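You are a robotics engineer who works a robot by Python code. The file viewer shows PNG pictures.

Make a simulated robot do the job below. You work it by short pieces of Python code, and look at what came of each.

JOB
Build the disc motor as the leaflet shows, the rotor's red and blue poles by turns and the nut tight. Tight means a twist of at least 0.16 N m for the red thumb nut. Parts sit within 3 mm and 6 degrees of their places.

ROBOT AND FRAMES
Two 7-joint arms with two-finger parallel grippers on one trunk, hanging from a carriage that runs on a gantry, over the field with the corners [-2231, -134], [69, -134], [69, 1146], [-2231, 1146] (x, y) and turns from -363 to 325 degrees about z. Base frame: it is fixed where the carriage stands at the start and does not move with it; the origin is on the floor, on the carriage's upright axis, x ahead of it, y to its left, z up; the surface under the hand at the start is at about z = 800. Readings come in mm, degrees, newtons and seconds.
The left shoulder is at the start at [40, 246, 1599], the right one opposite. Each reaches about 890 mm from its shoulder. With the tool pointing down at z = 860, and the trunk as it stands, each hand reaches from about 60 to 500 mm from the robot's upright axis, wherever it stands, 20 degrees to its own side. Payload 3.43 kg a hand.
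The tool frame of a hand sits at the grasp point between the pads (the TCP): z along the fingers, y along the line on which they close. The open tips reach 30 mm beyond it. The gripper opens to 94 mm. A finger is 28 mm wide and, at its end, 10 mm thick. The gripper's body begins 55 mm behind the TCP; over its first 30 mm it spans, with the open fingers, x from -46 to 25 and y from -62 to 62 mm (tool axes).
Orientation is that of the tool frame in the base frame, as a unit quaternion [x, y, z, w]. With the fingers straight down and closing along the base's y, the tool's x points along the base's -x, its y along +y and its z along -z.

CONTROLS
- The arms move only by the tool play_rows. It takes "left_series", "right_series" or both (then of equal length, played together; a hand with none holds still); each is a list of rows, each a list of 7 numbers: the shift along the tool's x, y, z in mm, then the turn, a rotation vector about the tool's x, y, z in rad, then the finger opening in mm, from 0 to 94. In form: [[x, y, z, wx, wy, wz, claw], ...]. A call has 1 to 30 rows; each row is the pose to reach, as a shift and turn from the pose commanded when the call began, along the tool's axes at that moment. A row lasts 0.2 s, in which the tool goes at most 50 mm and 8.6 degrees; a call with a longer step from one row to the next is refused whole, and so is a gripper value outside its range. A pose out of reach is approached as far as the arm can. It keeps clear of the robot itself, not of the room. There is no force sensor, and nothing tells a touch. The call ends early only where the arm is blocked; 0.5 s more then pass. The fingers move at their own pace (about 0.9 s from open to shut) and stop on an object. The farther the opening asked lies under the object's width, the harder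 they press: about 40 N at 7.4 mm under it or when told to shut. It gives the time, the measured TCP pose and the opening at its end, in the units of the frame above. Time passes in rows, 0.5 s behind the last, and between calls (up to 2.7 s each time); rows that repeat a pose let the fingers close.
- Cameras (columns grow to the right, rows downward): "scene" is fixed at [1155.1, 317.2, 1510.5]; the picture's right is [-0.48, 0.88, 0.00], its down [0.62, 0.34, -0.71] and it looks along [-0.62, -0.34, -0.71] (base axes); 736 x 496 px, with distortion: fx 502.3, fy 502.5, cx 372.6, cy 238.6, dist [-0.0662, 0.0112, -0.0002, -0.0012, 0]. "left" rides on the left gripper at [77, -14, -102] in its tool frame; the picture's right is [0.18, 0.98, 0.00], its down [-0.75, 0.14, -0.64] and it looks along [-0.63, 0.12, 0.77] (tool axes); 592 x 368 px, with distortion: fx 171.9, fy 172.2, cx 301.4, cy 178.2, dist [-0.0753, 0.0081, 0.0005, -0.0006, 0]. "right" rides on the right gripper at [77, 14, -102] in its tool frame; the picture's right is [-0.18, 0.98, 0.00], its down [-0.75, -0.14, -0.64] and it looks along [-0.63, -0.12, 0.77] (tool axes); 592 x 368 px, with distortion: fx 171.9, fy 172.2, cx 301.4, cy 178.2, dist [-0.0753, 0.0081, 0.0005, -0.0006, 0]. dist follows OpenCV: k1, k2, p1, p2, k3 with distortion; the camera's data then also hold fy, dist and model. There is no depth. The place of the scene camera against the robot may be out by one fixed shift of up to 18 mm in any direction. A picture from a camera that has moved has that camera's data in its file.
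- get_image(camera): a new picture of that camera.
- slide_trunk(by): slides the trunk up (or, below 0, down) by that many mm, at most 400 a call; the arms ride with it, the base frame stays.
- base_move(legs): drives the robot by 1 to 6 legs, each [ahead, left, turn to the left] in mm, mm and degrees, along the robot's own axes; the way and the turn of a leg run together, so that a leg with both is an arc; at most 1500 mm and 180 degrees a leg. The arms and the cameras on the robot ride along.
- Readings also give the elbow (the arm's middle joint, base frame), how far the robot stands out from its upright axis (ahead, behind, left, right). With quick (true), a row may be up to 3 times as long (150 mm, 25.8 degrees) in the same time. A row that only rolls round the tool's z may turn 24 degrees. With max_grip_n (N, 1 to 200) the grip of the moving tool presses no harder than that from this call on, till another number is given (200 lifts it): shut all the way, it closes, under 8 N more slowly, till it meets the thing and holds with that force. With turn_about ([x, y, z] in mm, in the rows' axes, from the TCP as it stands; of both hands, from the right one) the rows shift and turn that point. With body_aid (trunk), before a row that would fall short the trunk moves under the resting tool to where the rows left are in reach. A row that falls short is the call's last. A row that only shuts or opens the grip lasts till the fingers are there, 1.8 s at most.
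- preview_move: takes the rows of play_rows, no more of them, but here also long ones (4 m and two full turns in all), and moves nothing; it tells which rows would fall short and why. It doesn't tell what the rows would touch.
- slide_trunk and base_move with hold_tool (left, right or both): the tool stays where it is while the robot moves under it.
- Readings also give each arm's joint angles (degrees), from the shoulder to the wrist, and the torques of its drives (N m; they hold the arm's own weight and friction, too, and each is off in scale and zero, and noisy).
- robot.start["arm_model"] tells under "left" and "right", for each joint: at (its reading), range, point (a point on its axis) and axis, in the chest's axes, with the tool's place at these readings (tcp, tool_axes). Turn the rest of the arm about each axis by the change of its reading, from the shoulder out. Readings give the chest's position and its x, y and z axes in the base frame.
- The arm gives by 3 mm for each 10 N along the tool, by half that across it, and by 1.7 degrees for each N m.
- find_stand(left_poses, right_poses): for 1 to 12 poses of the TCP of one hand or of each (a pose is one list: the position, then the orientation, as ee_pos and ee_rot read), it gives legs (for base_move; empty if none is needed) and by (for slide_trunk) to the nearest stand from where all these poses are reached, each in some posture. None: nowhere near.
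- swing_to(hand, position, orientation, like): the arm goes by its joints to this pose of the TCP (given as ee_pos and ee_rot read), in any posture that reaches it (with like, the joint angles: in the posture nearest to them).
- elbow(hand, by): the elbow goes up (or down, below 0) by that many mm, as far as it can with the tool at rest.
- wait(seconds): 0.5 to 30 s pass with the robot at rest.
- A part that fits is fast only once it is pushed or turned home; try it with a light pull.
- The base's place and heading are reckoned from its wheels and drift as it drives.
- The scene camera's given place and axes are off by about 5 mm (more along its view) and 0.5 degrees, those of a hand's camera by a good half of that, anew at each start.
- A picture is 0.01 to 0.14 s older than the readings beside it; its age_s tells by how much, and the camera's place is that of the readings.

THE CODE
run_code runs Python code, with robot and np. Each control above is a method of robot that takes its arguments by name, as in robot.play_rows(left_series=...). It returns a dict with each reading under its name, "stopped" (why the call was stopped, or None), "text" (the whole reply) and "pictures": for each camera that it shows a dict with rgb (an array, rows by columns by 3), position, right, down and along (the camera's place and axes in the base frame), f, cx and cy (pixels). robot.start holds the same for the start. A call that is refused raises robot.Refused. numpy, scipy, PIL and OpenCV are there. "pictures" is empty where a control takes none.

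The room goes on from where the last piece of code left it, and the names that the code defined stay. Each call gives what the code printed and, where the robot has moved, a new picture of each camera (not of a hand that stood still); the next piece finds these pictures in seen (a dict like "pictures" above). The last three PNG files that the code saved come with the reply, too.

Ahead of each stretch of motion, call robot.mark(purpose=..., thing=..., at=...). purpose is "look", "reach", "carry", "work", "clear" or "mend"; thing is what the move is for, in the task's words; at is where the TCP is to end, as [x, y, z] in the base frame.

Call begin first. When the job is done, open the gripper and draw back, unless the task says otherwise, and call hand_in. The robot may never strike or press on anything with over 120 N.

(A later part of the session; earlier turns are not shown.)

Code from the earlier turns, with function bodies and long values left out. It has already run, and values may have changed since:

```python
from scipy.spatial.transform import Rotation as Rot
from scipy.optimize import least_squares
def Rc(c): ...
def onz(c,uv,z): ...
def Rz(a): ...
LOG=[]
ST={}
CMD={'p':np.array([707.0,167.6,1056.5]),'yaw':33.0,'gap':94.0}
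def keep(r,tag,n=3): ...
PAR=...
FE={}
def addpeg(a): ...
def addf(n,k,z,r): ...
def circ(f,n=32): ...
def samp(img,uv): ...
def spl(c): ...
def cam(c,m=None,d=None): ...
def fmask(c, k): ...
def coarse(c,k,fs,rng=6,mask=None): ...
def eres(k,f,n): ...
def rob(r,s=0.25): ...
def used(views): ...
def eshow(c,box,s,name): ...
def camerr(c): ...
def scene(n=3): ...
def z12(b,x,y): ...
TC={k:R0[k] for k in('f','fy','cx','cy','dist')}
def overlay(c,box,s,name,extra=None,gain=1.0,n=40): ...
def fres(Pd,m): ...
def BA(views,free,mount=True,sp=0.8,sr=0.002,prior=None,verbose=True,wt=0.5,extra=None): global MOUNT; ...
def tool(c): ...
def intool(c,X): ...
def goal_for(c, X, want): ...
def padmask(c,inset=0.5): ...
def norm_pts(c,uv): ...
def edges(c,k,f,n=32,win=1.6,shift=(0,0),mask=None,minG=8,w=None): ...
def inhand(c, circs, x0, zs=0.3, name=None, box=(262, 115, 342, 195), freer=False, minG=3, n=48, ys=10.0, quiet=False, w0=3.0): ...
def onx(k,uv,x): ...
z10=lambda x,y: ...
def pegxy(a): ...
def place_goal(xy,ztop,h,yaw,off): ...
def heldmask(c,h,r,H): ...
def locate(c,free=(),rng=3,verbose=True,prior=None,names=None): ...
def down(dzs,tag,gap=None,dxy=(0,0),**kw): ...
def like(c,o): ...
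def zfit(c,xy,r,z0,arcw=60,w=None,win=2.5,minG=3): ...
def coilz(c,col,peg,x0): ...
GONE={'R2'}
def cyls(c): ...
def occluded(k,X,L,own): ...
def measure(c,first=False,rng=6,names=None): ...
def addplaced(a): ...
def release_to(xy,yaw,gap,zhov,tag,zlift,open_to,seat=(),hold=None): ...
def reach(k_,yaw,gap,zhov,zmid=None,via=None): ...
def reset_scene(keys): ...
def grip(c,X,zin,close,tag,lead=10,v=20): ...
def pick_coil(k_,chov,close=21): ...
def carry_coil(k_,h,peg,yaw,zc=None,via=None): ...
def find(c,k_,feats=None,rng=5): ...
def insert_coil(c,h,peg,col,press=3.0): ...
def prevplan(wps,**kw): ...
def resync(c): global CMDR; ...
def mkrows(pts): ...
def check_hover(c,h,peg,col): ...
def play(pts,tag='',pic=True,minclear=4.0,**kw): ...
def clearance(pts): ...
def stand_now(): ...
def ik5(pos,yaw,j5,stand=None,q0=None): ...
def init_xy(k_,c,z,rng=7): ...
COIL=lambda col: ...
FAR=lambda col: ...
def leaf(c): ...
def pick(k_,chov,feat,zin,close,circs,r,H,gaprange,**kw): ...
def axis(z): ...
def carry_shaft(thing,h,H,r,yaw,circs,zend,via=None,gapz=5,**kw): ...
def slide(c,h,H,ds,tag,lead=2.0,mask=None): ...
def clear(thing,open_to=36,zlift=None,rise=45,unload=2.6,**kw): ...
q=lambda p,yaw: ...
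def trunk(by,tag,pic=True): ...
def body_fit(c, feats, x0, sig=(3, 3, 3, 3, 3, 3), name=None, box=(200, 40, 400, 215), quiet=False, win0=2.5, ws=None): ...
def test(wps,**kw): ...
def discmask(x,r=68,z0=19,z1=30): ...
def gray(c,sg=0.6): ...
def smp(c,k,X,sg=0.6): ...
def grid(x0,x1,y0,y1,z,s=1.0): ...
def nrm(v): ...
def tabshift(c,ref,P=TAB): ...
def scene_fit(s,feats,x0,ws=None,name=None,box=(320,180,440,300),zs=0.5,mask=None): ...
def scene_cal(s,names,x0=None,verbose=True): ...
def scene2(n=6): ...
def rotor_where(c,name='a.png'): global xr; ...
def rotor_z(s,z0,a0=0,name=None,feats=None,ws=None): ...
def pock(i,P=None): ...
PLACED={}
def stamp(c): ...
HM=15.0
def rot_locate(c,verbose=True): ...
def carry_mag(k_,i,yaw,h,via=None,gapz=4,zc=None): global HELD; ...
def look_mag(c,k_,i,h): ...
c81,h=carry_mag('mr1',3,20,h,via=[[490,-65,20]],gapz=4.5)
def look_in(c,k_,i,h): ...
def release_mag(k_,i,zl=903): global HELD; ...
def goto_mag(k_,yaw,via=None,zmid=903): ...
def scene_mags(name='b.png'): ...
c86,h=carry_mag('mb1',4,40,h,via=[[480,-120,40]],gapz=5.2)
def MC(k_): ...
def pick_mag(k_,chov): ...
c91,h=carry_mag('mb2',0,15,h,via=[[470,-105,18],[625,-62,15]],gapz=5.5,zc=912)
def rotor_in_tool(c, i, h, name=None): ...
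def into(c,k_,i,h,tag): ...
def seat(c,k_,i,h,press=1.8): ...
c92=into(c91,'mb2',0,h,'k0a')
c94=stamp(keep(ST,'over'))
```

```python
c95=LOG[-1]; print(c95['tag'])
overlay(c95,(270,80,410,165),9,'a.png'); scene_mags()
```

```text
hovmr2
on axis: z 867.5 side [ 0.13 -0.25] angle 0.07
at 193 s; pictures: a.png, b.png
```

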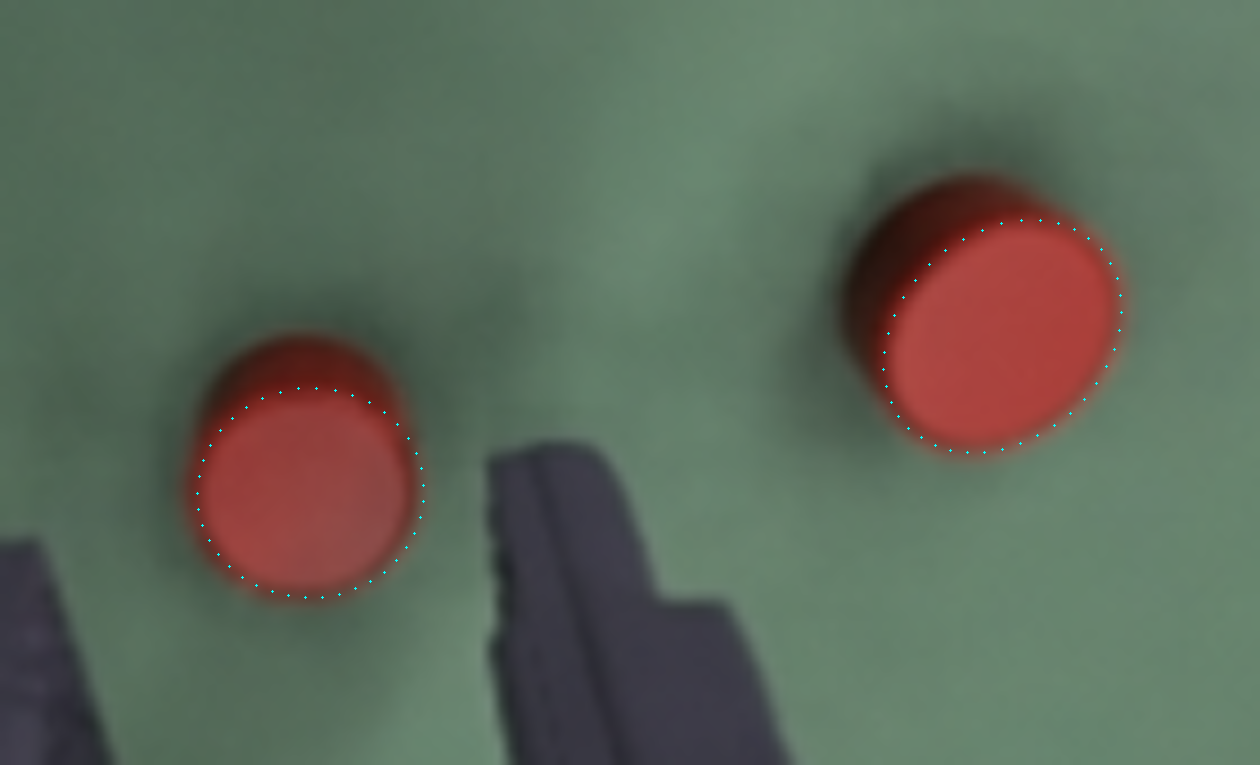

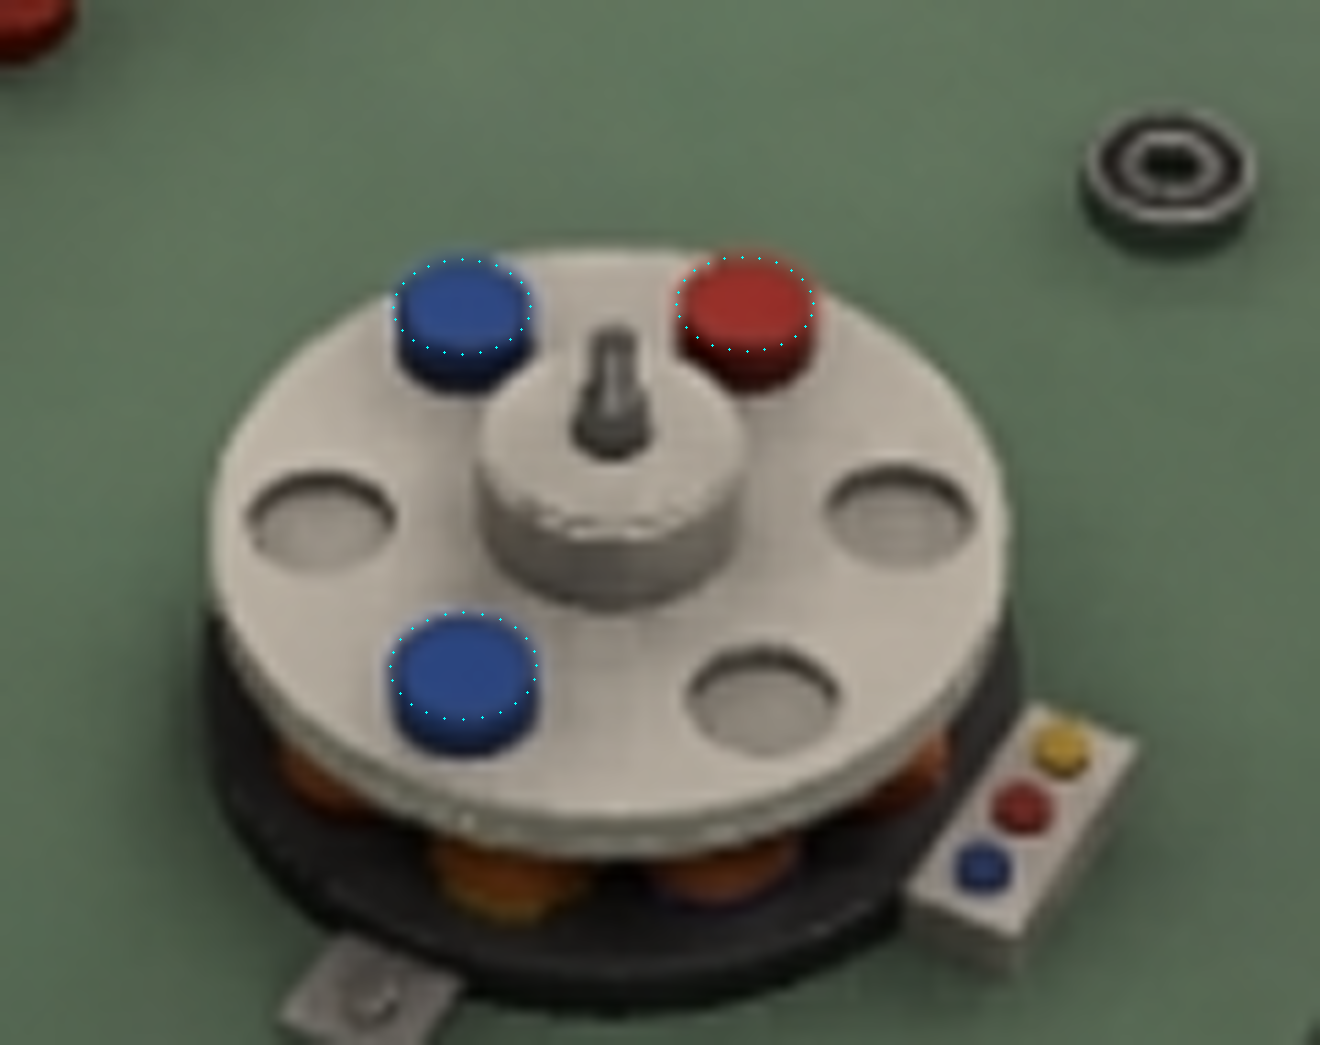

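```python
PAR['mr2y']-=0.5
c96,h=pick_mag('mr2',c95)
OFFM=np.array([0.5,0.8,2.0])
c97,h=carry_mag('mr2',1,45,h,via=[[450,-55,42]],gapz=5.2,zc=936)
X=rotor_in_tool(c97,1,h)
```

```text
gripmr2 t 195.7 cmd [ 290.8 -153.7  836.5] 40.0 err [ 0.6 -0.2  2.6] [0.07 0.15 0.13] gap 22.5 q [-50, 23, 1, 94, -21, -40, 24] tq [-7.57, 3.13, 1.7, 3.69, 0.06, 0.08, 0.23] cz 1534.8

  gripmr2 d [0.54 0.58 0.34] [ 0.04 -0.02 -0.01] n 30 med 0.072 tcp-cmd [0.65 0.23 1.54] [0.04 0.15 0.13]
expected [-1.17 -1.35 20.57]
in hand [-2.   -0.3  20.61] dr [-0.04 -0.05] n [11, 14] med [0.23, 0.19]
Traceback (most recent call last):
  File "code118", line 3, in <module>
    c96,h=pick_mag('mr2',c95)
          ~~~~~~~~^^^^^^^^^^^
  File "code113", line 8, in pick_mag
    assert abs(h[0])<4 and 21.0<h[2]<25.5, h
           ^^^^^^^^^^^^^^^^^^^^^^^^^^^^^^
AssertionError: [-1.99887787 -0.29702025 20.60695816]
at 196 s; pictures: scene, right, b.png
```

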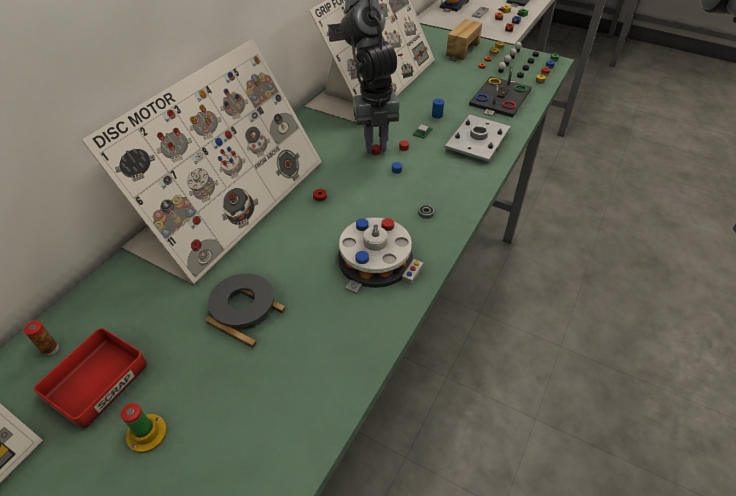

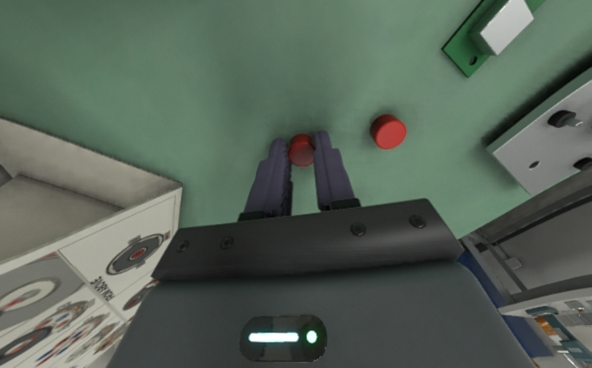

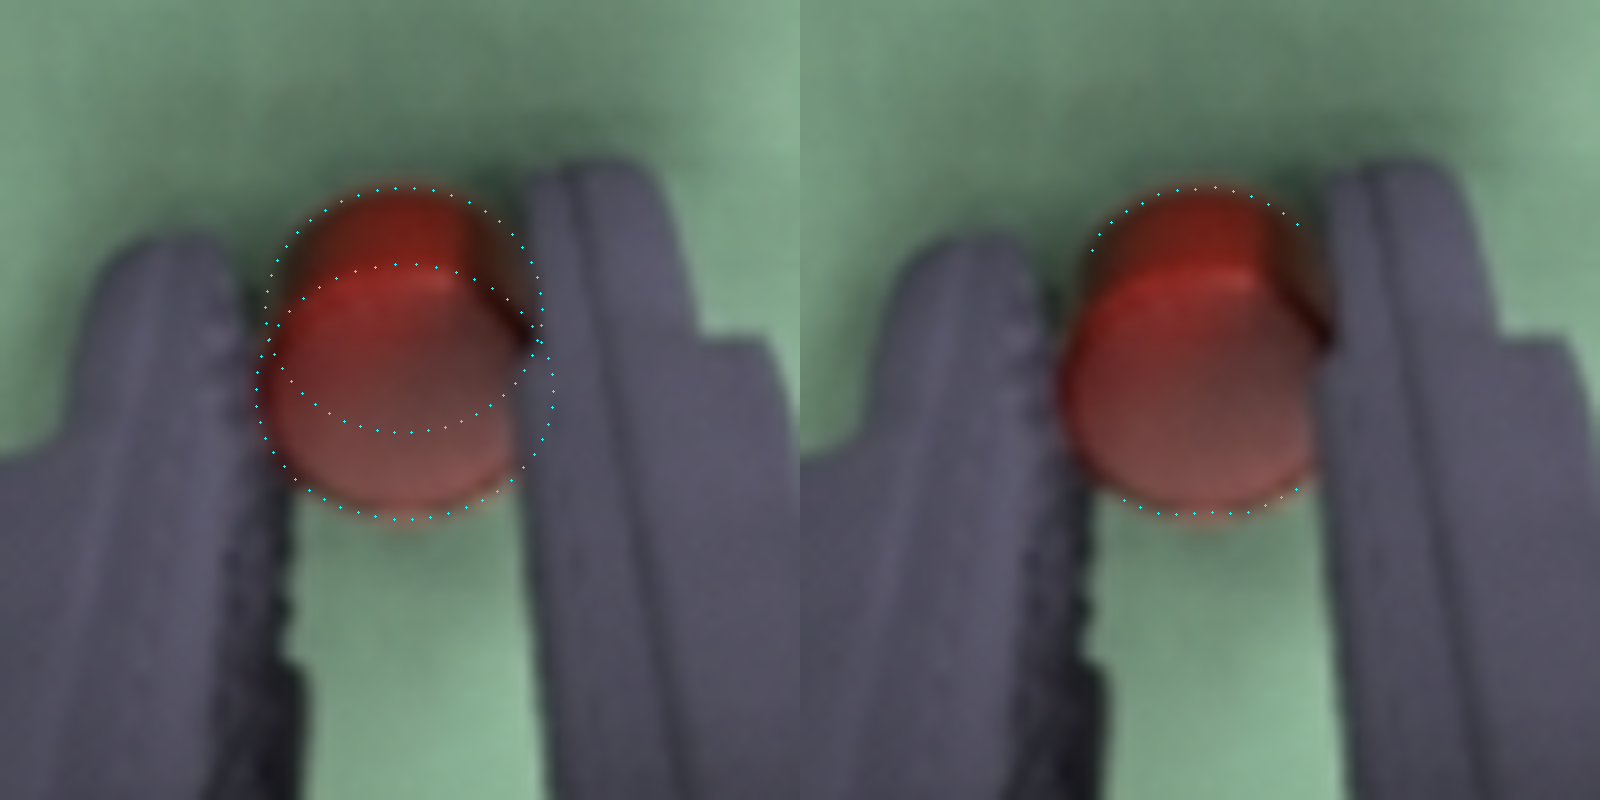

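```python
h=np.array([-1.9,-0.3,20.8])
OFFM=np.array([0.5,0.8,2.0])
c97,h=carry_mag('mr2',1,45,h,via=[[450,-55,42]],gapz=5.2,zc=936)
X=rotor_in_tool(c97,1,h)
```

```text
hovk1 t 199.1 cmd [615.3  51.2 886.8] 45.0 err [-0.4 -0.9  5.3] [ 0.15 -0.06  0.03] gap 22.5 q [9, 23, -5, 63, -54, -60, 39] tq [9.28, 6.1, 3.42, 6.48, -0.06, 0.23, 0.27] cz 1534.8
ra=0.15(0.08)
  hovk1 d [-0.22 -0.04  0.12] [-0.03  0.01  0.08] n 308 med 0.209 tcp-cmd [-1.21 -1.28  4.03] [0.09 0.04 0.04]
{'ty': 9, 'ring.o': 93, 'ring.i': 30, 'rot.o': 49, 'rot.k2': 32, 'rot.k5': 32, 'M3.o': 25, 'M4.o': 20, 'M0.o': 17}
in hand [-1.77 -0.22 20.83] dr [-0.06 -0.06] n [12, 14] med [0.21, 0.22]
pocket in tool [-4.57 -0.17 43.03] off [-2.79  0.06  7.2 ]
rotor shift [ 0.23 -0.05 -0.12  0.06 -0.49 -0.08] med 0.16 pocket [-4.5  -0.14 42.48] off [-2.73  0.08  6.65]
at 199 s; pictures: scene, right, a.png
```

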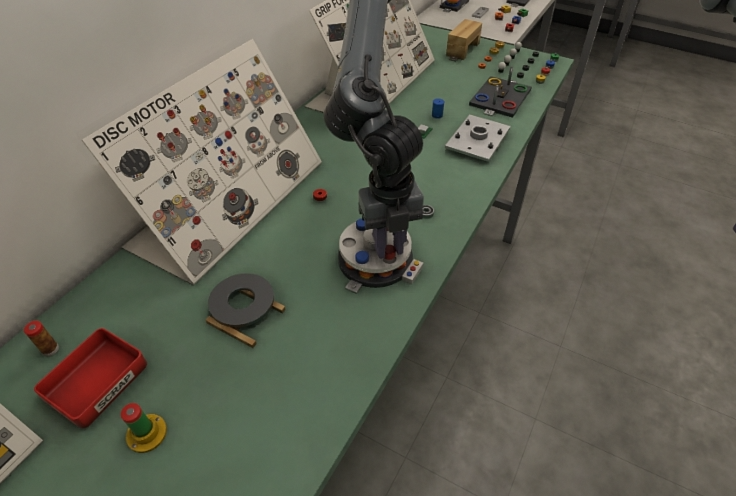

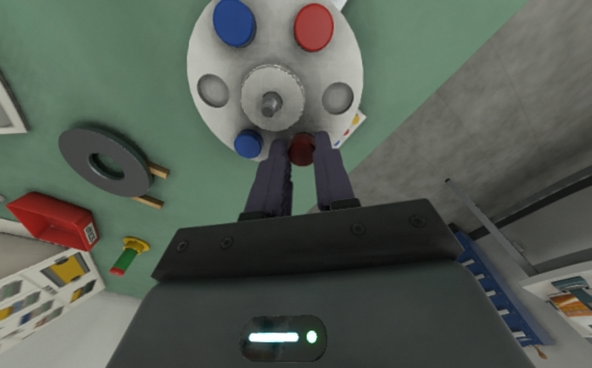

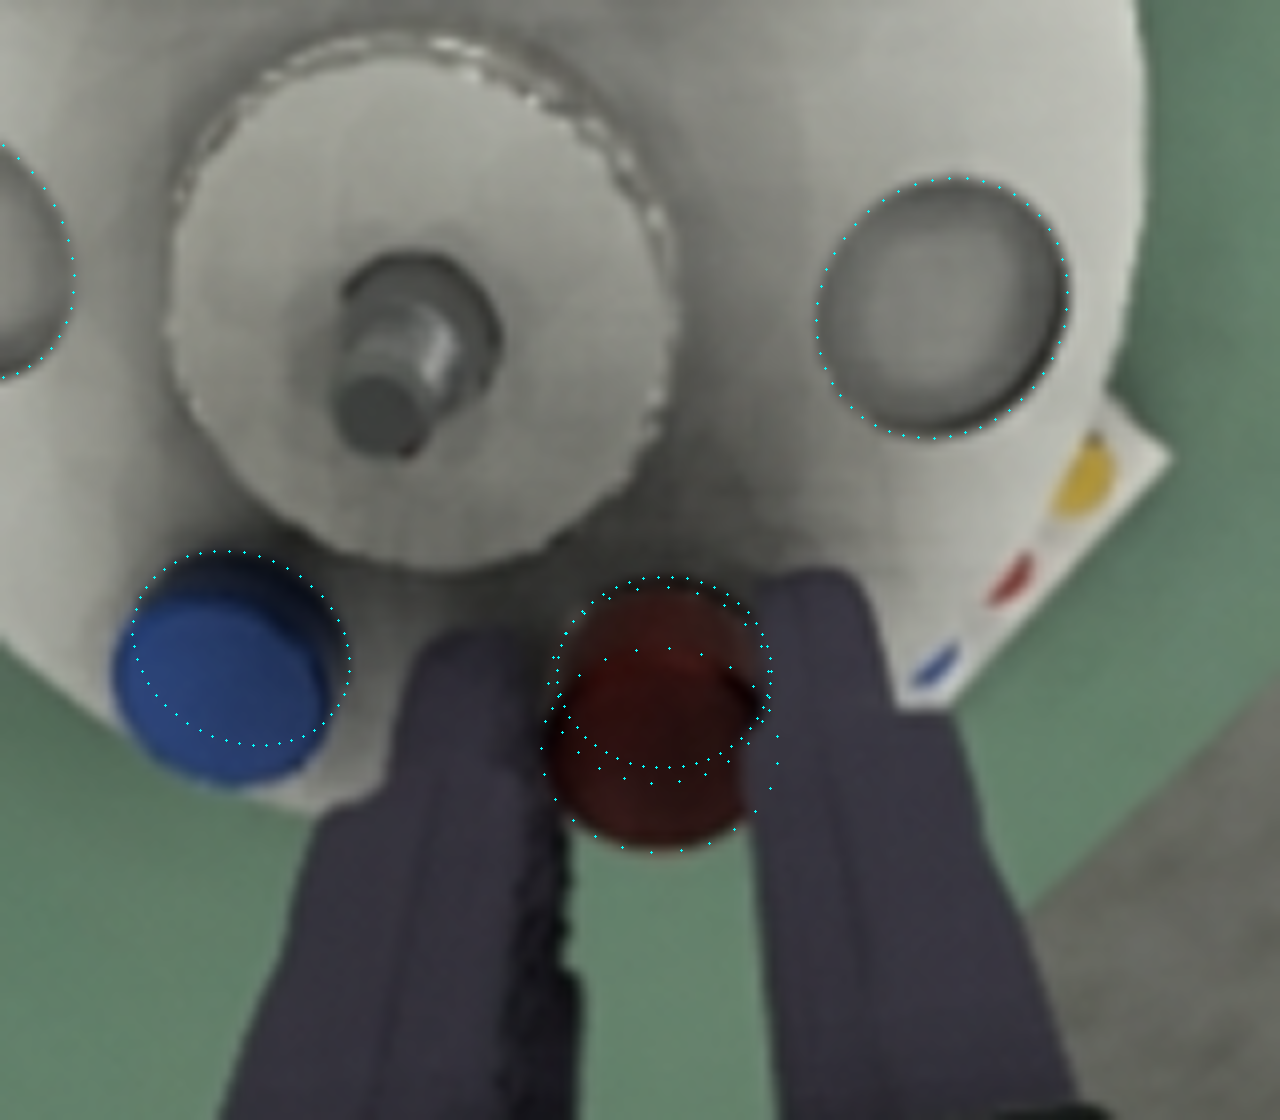

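```python
c98=into(c97,'mr2',1,h,'k1a')
c99=seat(c98,'mr2',1,h,press=1.2)
```

```text
rotor shift [ 0.23 -0.05 -0.12  0.06 -0.49 -0.08] med 0.16 pocket [-4.5  -0.14 42.48] off [-2.73  0.08  6.65]
correction [ 1.86  2.   -6.65]
k1a t 200.2 cmd [617.2  53.2 877.2] 45.0 err [ 1.8 -0.2  3.7] [ 0.15 -0.06  0.03] gap 22.5 q [10, 23, -6, 60, -51, -58, 37] tq [9.97, 5.85, 2.8, 6.27, -0.02, 0.21, 0.3] cz 1534.8
ra=0.07(0.07)
  k1a d [-0.21 -0.95 -0.26] [-0.07 -0.02 -0.  ] n 293 med 0.196 tcp-cmd [-1.14 -0.89  3.24] [0.09 0.09 0.03]
{'ty': 9, 'ring.o': 94, 'ring.i': 26, 'rot.o': 44, 'rot.k2': 32, 'rot.k5': 32, 'M3.o': 17, 'M4.o': 20, 'M0.o': 18}
pocket in tool [-1.56 -0.56 32.59] off [ 0.21 -0.33 -3.25]
rotor shift [ 0.24 -0.08 -0.12  0.08 -0.53 -0.1 ] med 0.18 pocket [-1.48 -0.55 32.02] off [ 0.29 -0.32 -3.81]
seat1 t 200.8 cmd [617.2  53.2 873.8] 45.0 err [0.8 0.  4.8] [ 0.17  0.19 -0.08] gap 22.5 q [10, 23, -7, 60, -50, -58, 36] tq [9.07, 5.18, 2.83, 5.38, 0.42, 0.49, 0.21] cz 1534.9
ra=-0.16(0.07)
  seat1 d [-0.76 -1.06  0.63] [-0.07 -0.03 -0.13] n 298 med 0.192 tcp-cmd [-1.23 -0.79  4.14] [ 0.06  0.05 -0.08]
{'ty': 9, 'ring.o': 93, 'ring.i': 27, 'rot.o': 47, 'rot.k2': 32, 'rot.k5': 32, 'M3.o': 19, 'M4.o': 19, 'M0.o': 19}
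pocket in tool [-1.6  -0.85 30.1 ] off [ 0.17 -0.63 -5.73]
rotor shift [-0.06  0.08 -0.02  0.25  0.07  0.03] med 0.2 pocket [-1.64 -0.85 30.18] off [ 0.13 -0.63 -5.65]
depth 5.65
at 201 s; pictures: scene, right, a.png
```

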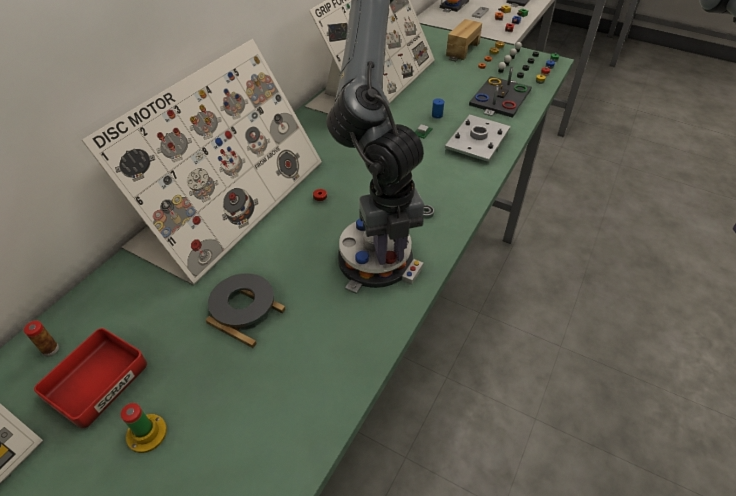

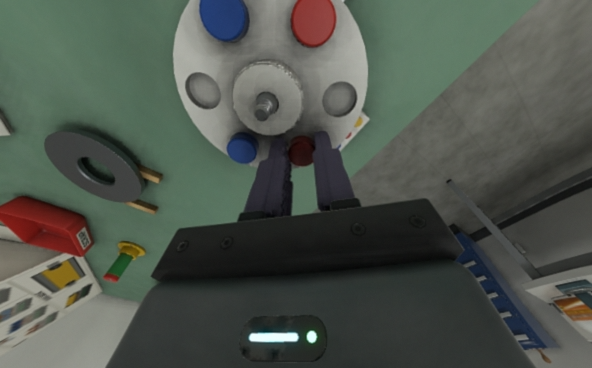

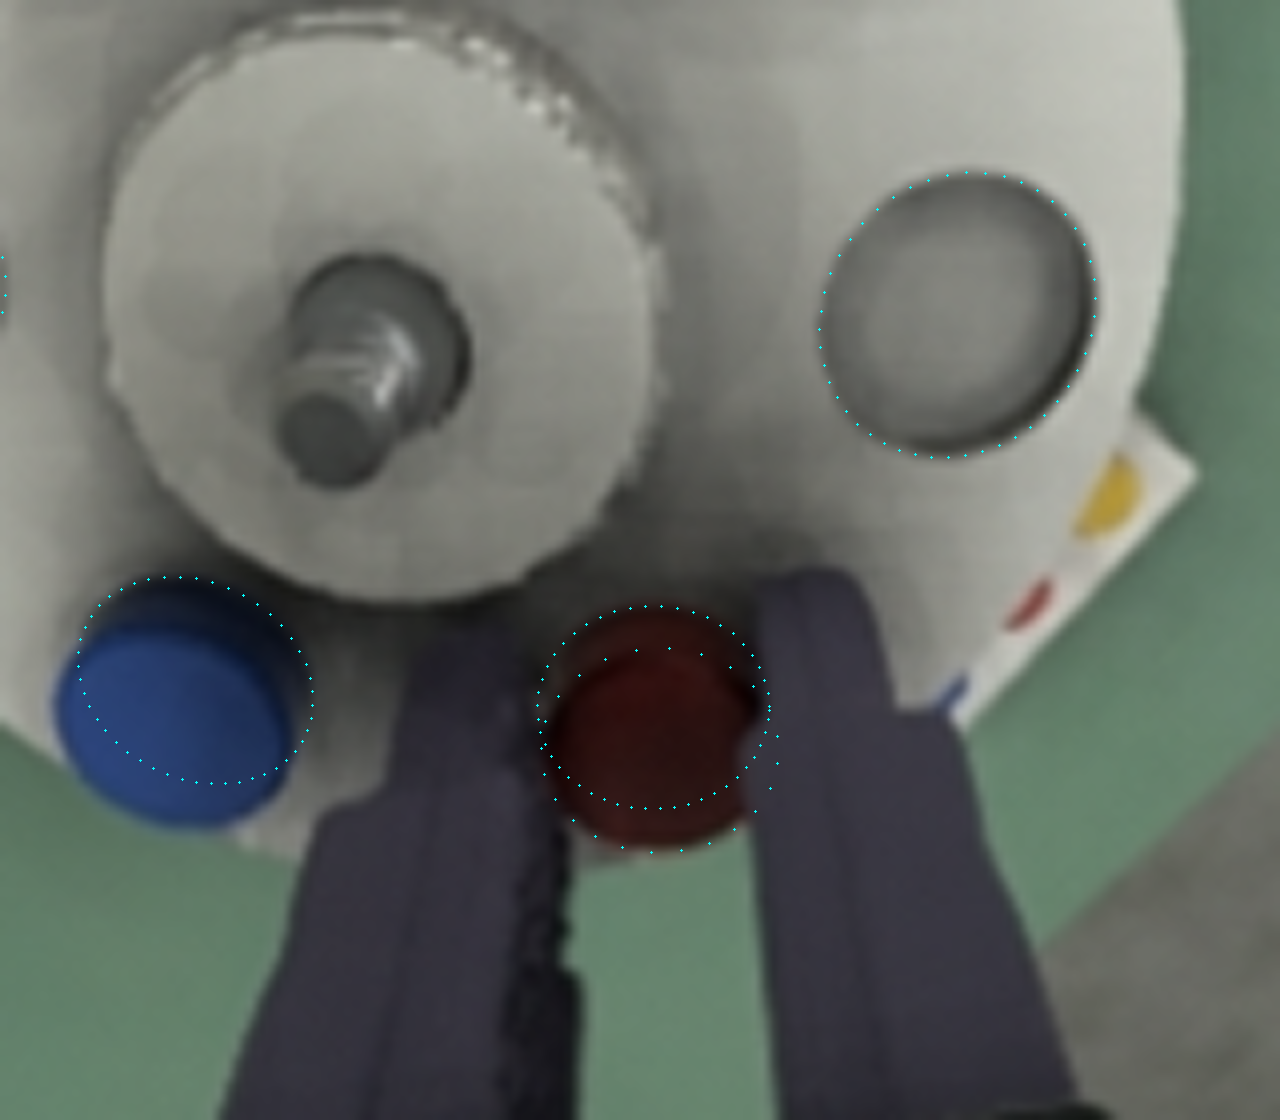

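```python
k=cam(c95); print('green board corners',onz(k,[[423,42],[447,66],[470,78]],805).round(0),'plate corner',onz(k,[[468,131],[517,180]],812).round(0))
release_mag('mr2',1,zl=926)
OFF=np.array([0.5,0.3,2.6])
def goto_mag(k_,yaw,via=None,zmid=903):
    robot.mark(purpose='reach',thing=('red' if k_[1]=='r' else 'blue')+' magnet',at=[PAR[k_+'x'],PAR[k_+'y'],840])
    c=reach(k_,yaw,38,866,zmid=zmid,via=via)
    try: find(c,k_)
    except AssertionError: print('loose fit')
    overlay(c,(150,20,450,200),4,'a.png'); return c
c100=goto_mag('mb3',72,via=[[530,13,926,53,38]],zmid=900)
scene_mags()
```

```text
green board corners [[ 184. -109.  805.]
 [ 183.  -78.  805.]
 [ 177.  -51.  805.]] plate corner [[207. -10. 812.]
 [205. 126. 812.]]
clear t 203.2 cmd [617.2  53.2 926. ] 45.0 err [ 0.5 -2.   0.6] [ 0.11  0.04 -0.08] gap 29.6 q [8, 22, 2, 70, -64, -66, 45] tq [9.91, 5.54, 2.37, 5.93, 0.09, 0.19, 0.13] cz 1534.8
hovmb3 t 205.9 cmd [330.2 -78.4 863.4] 72.0 err [-0.  -1.5  3. ] [-0.09 -0.07 -0.07] gap 37.3 q [-40, 37, -15, 101, -24, -48, 15] tq [-4.79, 4.74, 1.67, 5.59, -0.01, 0.02, 0.26] cz 1534.8
mb3x=331.38(0.41) mb3y=-77.65(0.38) mr3x=244.54(0.36) mr3y=-102.44(0.34) nutx=497.07(0.38) nuty=-176.00(0.34)
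  hovmb3 d [ 0.44 -0.09 -1.09] [-0.    0.02 -0.  ] n 94 med 0.15 tcp-cmd [ 0.17 -2.1   2.16] [-0.07 -0.07 -0.  ]
mb3 {'mb3.o': 27} moved [0.67 0.47] in tool [-3.08  0.   48.04]
med 0.33
on axis: z 867.68 side [ 0.15 -0.27] angle 0.2
at 206 s; pictures: scene, right, a.png, b.png
```

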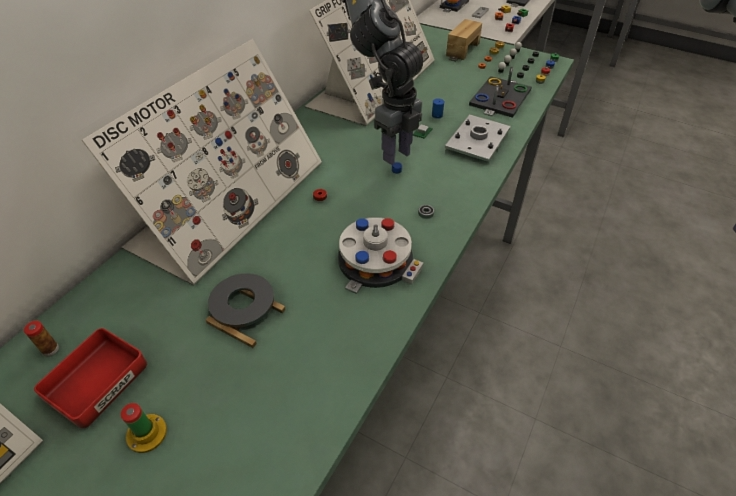

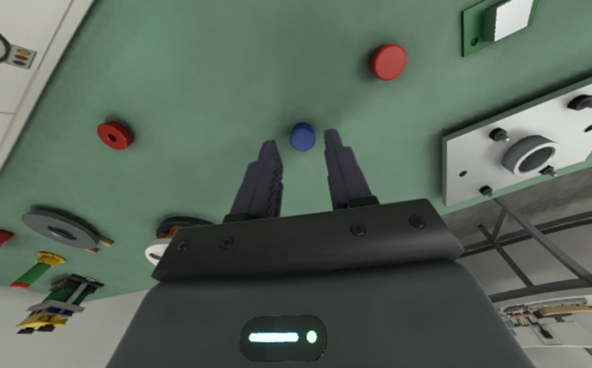

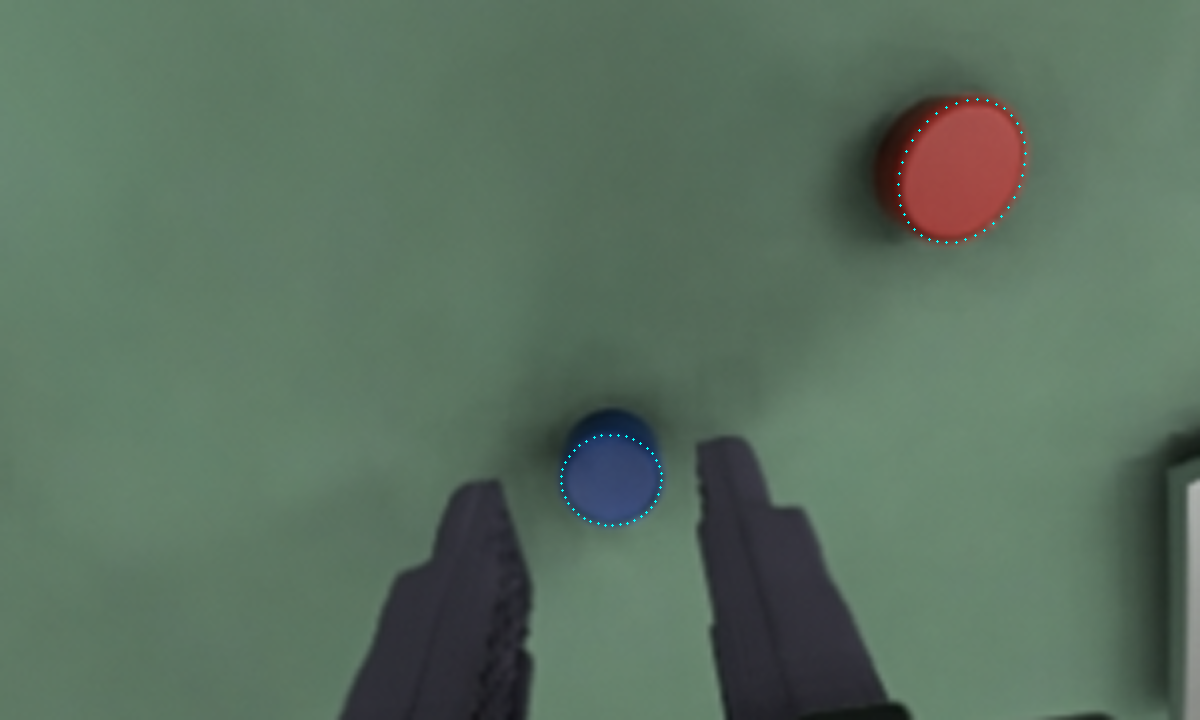

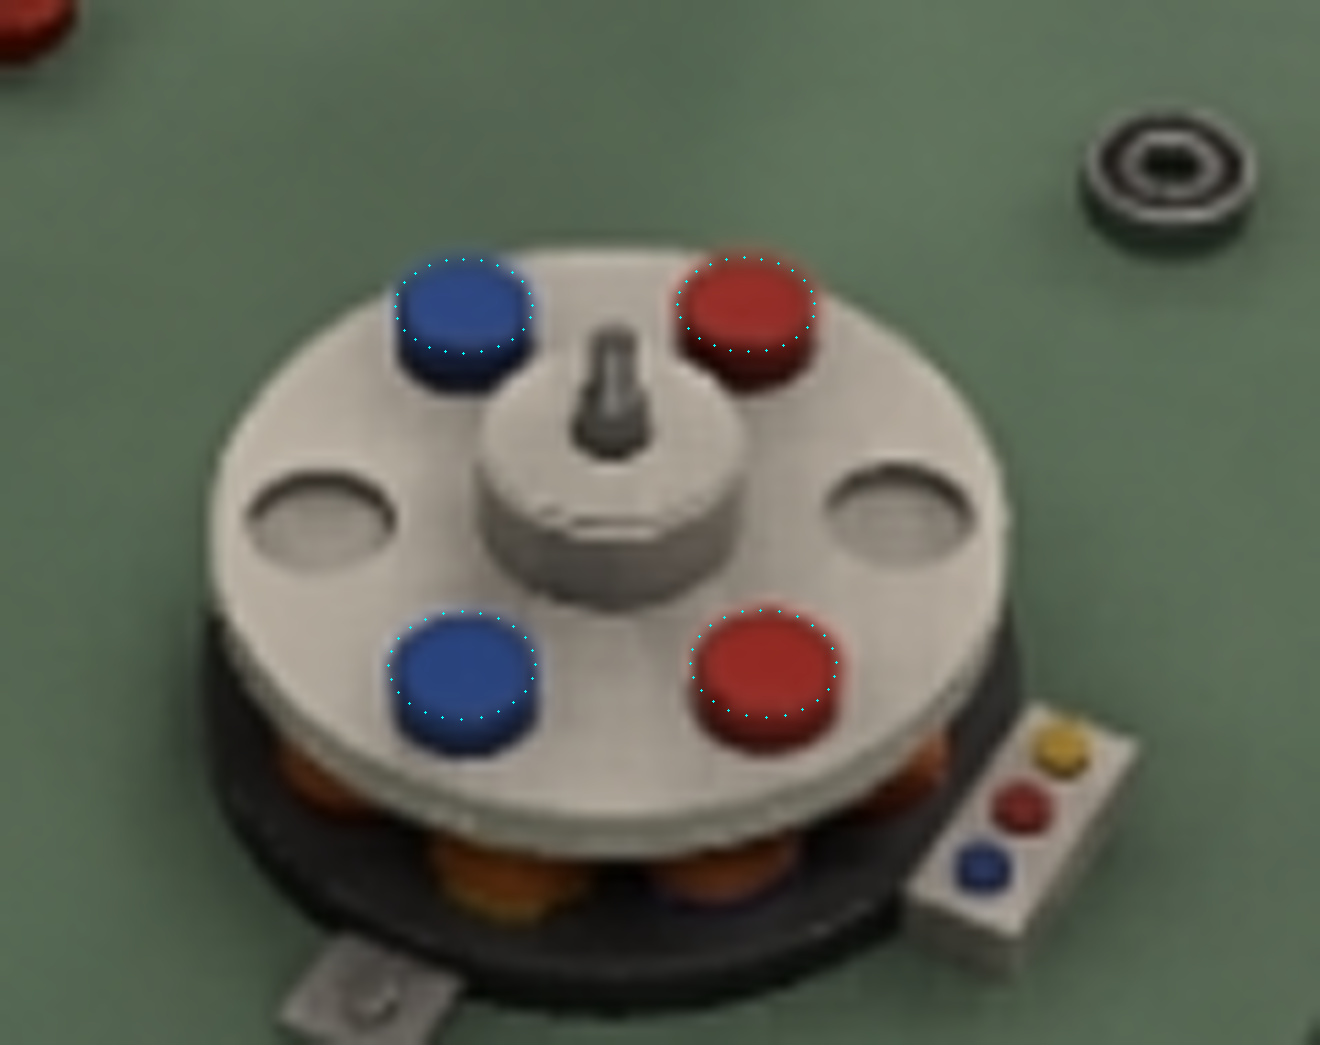

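```python
def pick_mag(k_,chov,zin=23.2):
    c=grip(chov,FE[k_+'.o'](PAR),zin,18.5,'grip'+k_); GONE.add(k_); stamp(c)
    c['extra_mask']=heldmask(c,[0,0,zin],12,15)
    locate(c); e=intool(c,FE[k_+'.o'](PAR)); print('expected',e.round(2))
    assert 21.5<c['gap']<24.5
    h=inhand(c,MC(k_),[e[0],-0.28,e[2]],0.3,'b.png',ys=0.2,w0=2.0)
    assert abs(h[0])<4 and 20.0<h[2]<25.8, h
    return c,h
c101,h=pick_mag('mb3',c100)
OFFM=np.array([0.0,-0.5,2.8])
c102,h=carry_mag('mb3',2,102,h,via=[[440,0,86]],gapz=5.2,zc=912)
X=rotor_in_tool(c102,2,h)
```

```text
gripmb3 t 207.6 cmd [331.2 -75.5 838.6] 72.0 err [ 0.5 -0.2  3.8] [ 0.    0.   -0.07] gap 22.2 q [-37, 35, -17, 95, -22, -46, 13] tq [-3.63, 4.23, 1.81, 4.52, -0.02, 0.15, 0.12] cz 1534.8

  gripmb3 d [ 0.17  0.04 -0.12] [-0.01 -0.04 -0.08] n 78 med 0.181 tcp-cmd [0.16 0.42 1.99] [-0.17 -0.1  -0.06]
expected [ 2.36 -0.76 23.03]
in hand [ 2.38 -0.29 23.06] dr [-0.03 -0.03] n [12, 7] med [0.14, 0.57]
hovk2 t 210.1 cmd [568.8  55.8 888.3] 102.0 err [ 0.  -2.8  2.2] [-0.02  0.16 -0.14] gap 22.2 q [6, 30, -18, 72, -58, -53, 1] tq [7.47, 6.79, 3.98, 5.56, -0.05, 0.1, 0.26] cz 1535.0
ra=-0.07(0.10)
  hovk2 d [-0.74 -0.93 -0.14] [-0.    0.11 -0.37] n 276 med 0.204 tcp-cmd [-1.49 -3.4   1.26] [-0.1   0.19 -0.58]
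{'brg2.o': 32, 'brg2.a': 32, 'brg2.b': 32, 'brg2.i': 20, 'rot.o': 47, 'rot.k5': 25, 'M3.o': 27, 'M4.o': 19, 'M0.o': 25, 'M1.o': 16}
in hand [ 2.64 -0.29 23.07] dr [-0.01 -0.01] n [13, 11] med [0.12, 0.21]
pocket in tool [-0.19 -2.42 41.71] off [-2.83 -2.14  3.64]
rotor shift [-0.11 -0.04  0.17  0.45 -0.06  0.04] med 0.29 pocket [-0.32 -2.58 41.94] off [-2.95 -2.3   3.88]
at 210 s; pictures: scene, right, b.png, a.png
```

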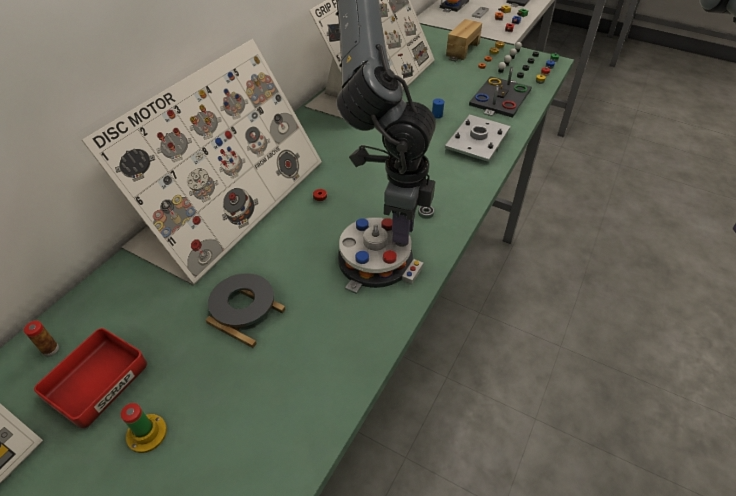

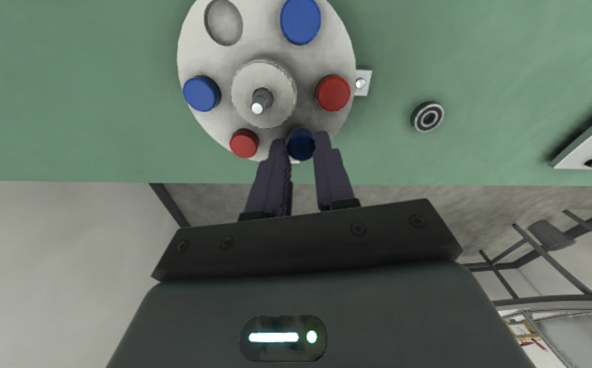

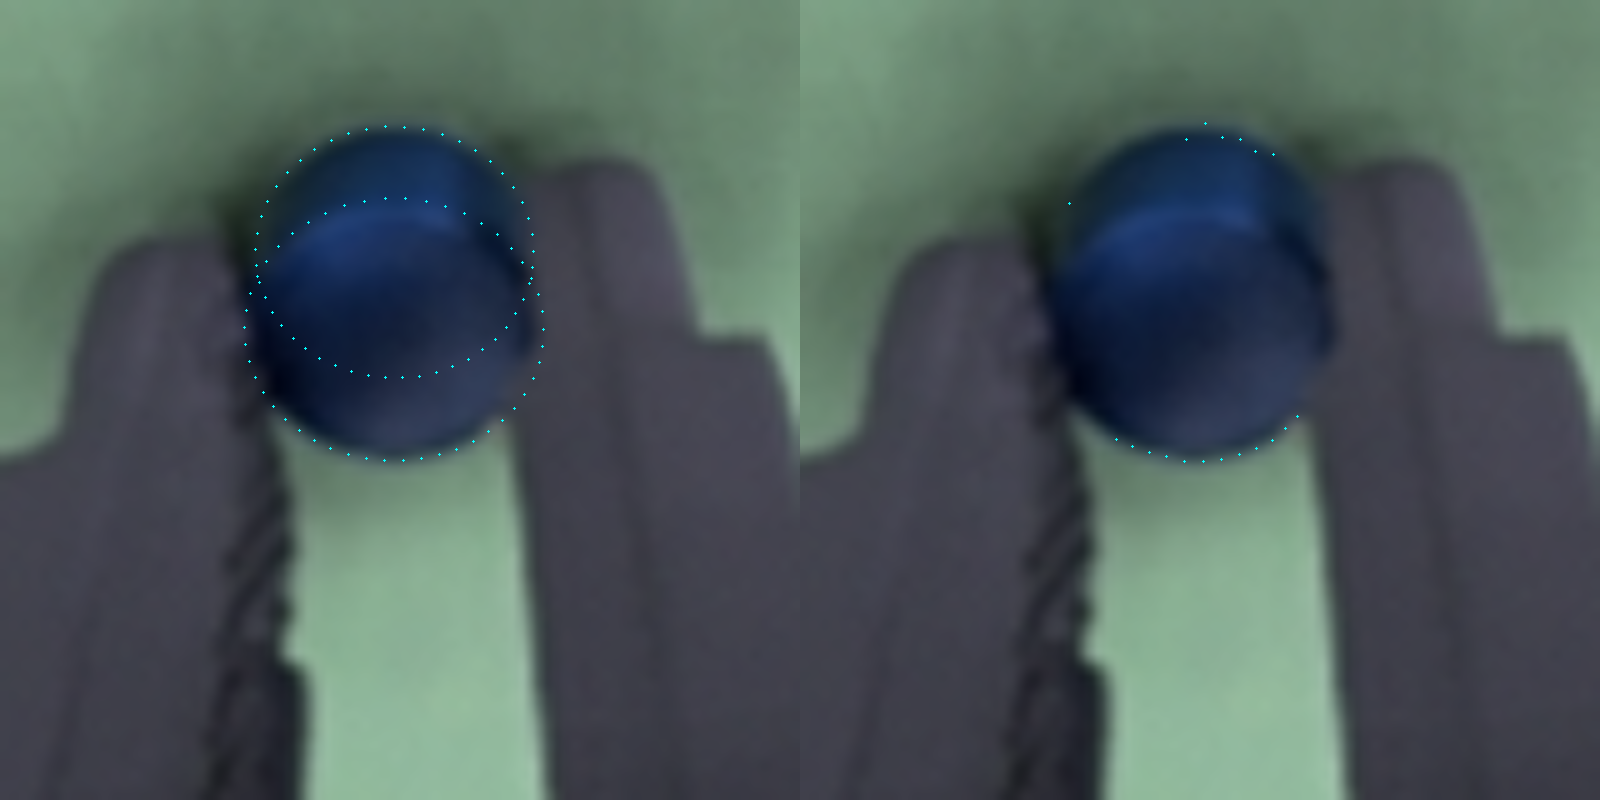

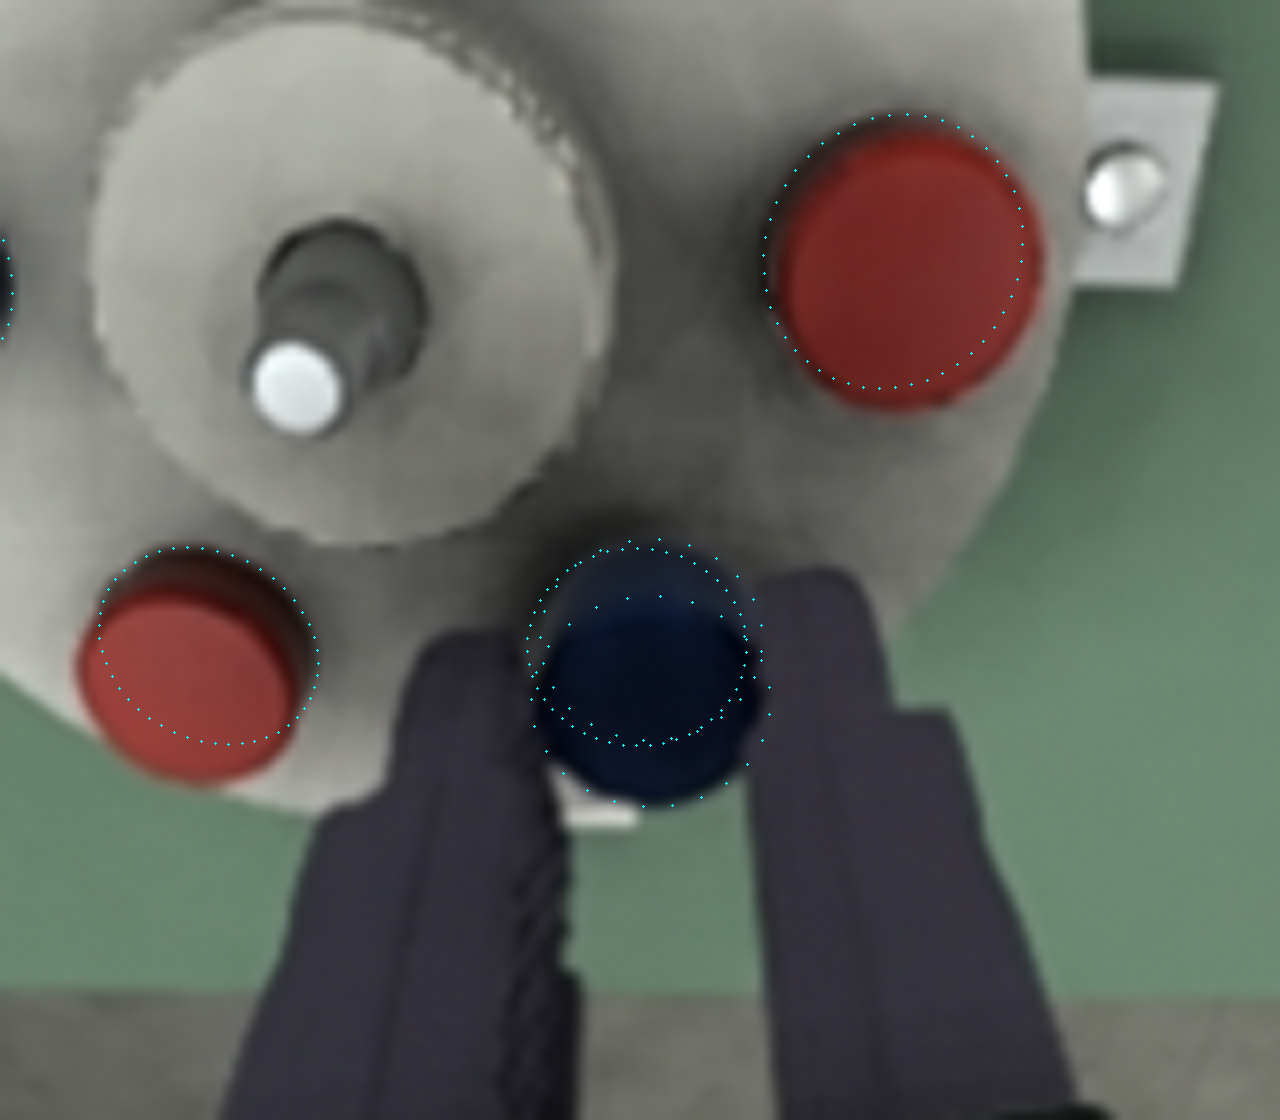

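```python
def near(c,k_,i,h,tag,above=2.0):
    X=rotor_in_tool(c,i,h); d=X-h-[0,0,HM]; g=c['cp']+tool(c)[1]@d; assert np.linalg.norm(d[:2])<5.5
    c2=stamp(play([[g[0],g[1],g[2]+(d[2]+above)/2,CMD['yaw'],CMD['gap']],[g[0],g[1],g[2]+above,CMD['yaw'],CMD['gap']]],tag,minclear=None))
    look_in(c2,k_,i,h); return c2
def into(c,k_,i,h,tag):
    X=rotor_in_tool(c,i,h); d=X-h-[0,0,HM]; g=c['cp']+tool(c)[1]@d; print('correction',(g-CMD['p']).round(2))
    assert np.linalg.norm(d[:2])<3 and d[2]>0.3
    ds=[-min(3,d[2]-0.8),-1,1,3] if d[2]>3 else [-min(1,d[2]),1,3]
    c2=stamp(play([[g[0],g[1],g[2]-e,CMD['yaw'],CMD['gap']] for e in ds],tag,minclear=None))
    look_in(c2,k_,i,h); return c2
c103=near(c102,'mb3',2,h,'k2n')
c104=into(c103,'mb3',2,h,'k2a')
c105=seat(c104,'mb3',2,h,press=2.0)
```

```text
rotor shift [-0.11 -0.04  0.17  0.45 -0.06  0.04] med 0.29 pocket [-0.32 -2.58 41.94] off [-2.95 -2.3   3.88]
k2n t 210.8 cmd [570.4  59.2 886.4] 102.0 err [-0.1 -1.9  3.6] [-0.02  0.16 -0.23] gap 22.2 q [7, 30, -18, 71, -58, -53, 1] tq [9.41, 5.57, 4.13, 5.67, 0.03, 0.11, 0.13] cz 1535.0
ra=-0.01(0.09)
  k2n d [ 0.   -0.72 -0.01] [-0.02 -0.05 -0.32] n 269 med 0.2 tcp-cmd [-0.81 -2.28  3.13] [-0.12  0.12 -0.63]
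{'brg2.o': 32, 'brg2.a': 32, 'brg2.b': 32, 'brg2.i': 20, 'rot.o': 45, 'rot.k2': 10, 'rot.k5': 20, 'M3.o': 28, 'M4.o': 9, 'M0.o': 22, 'M1.o': 18}
pocket in tool [ 3.71  0.83 41.72] off [1.07 1.12 3.65]
rotor shift [-0.14  0.03  0.18  0.4  -0.04  0.07] med 0.24 pocket [ 3.57  0.71 42.01] off [0.93 1.   3.94]
correction [-0.8  -1.12 -3.94]
k2a t 212.1 cmd [569.6  58.1 879.5] 102.0 err [0.2 0.  3.9] [-0.18  0.14 -0.14] gap 22.2 q [7, 30, -19, 70, -56, -52, -1] tq [9.0, 4.76, 3.29, 5.26, -0.1, 0.28, 0.21] cz 1535.0
ra=-1.93(0.08)
  k2a d [-0.54 -1.2  -0.45] [ 0.03  0.06 -0.47] n 265 med 0.198 tcp-cmd [ 0.62 -1.32  2.51] [-0.28  0.2  -0.64]
{'brg2.o': 32, 'brg2.a': 32, 'brg2.b': 32, 'brg2.i': 20, 'rot.o': 44, 'rot.k0': 8, 'rot.k5': 19, 'M3.o': 27, 'M4.o': 7, 'M0.o': 25, 'M1.o': 18}
pocket in tool [ 2.86 -0.17 34.16] off [ 0.23  0.12 -3.91]
rotor shift [-0.12 -0.05 -0.02  0.36 -0.25  0.03] med 0.25 pocket [ 2.73 -0.28 34.16] off [ 0.09  0.   -3.91]
seat2 t 212.7 cmd [569.6  58.1 875.4] 102.0 err [1.5 0.3 5.3] [-0.14 -0.18  0.09] gap 22.2 q [7, 30, -20, 69, -55, -52, -2] tq [7.29, 4.49, 3.05, 4.98, -0.05, 0.6, 0.22] cz 1535.1
ra=-2.05(0.10)
  seat2 d [-0.37 -0.52 -1.14] [ 0.09  0.08 -0.6 ] n 259 med 0.24 tcp-cmd [ 0.64 -0.76  4.56] [-0.18 -0.04 -0.65]
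{'brg2.o': 32, 'brg2.a': 32, 'brg2.b': 32, 'brg2.i': 20, 'rot.o': 44, 'rot.k5': 18, 'M3.o': 25, 'M4.o': 10, 'M0.o': 27, 'M1.o': 18}
pocket in tool [3.430e+00 1.000e-02 3.211e+01] off [ 0.79  0.3  -5.95]
rotor shift [-0.59  0.02 -0.08  0.19  0.23  0.31] med 0.3 pocket [ 2.9  -0.28 32.41] off [ 0.27  0.01 -5.66]
depth 5.66
at 213 s; pictures: scene, right, a.png
```

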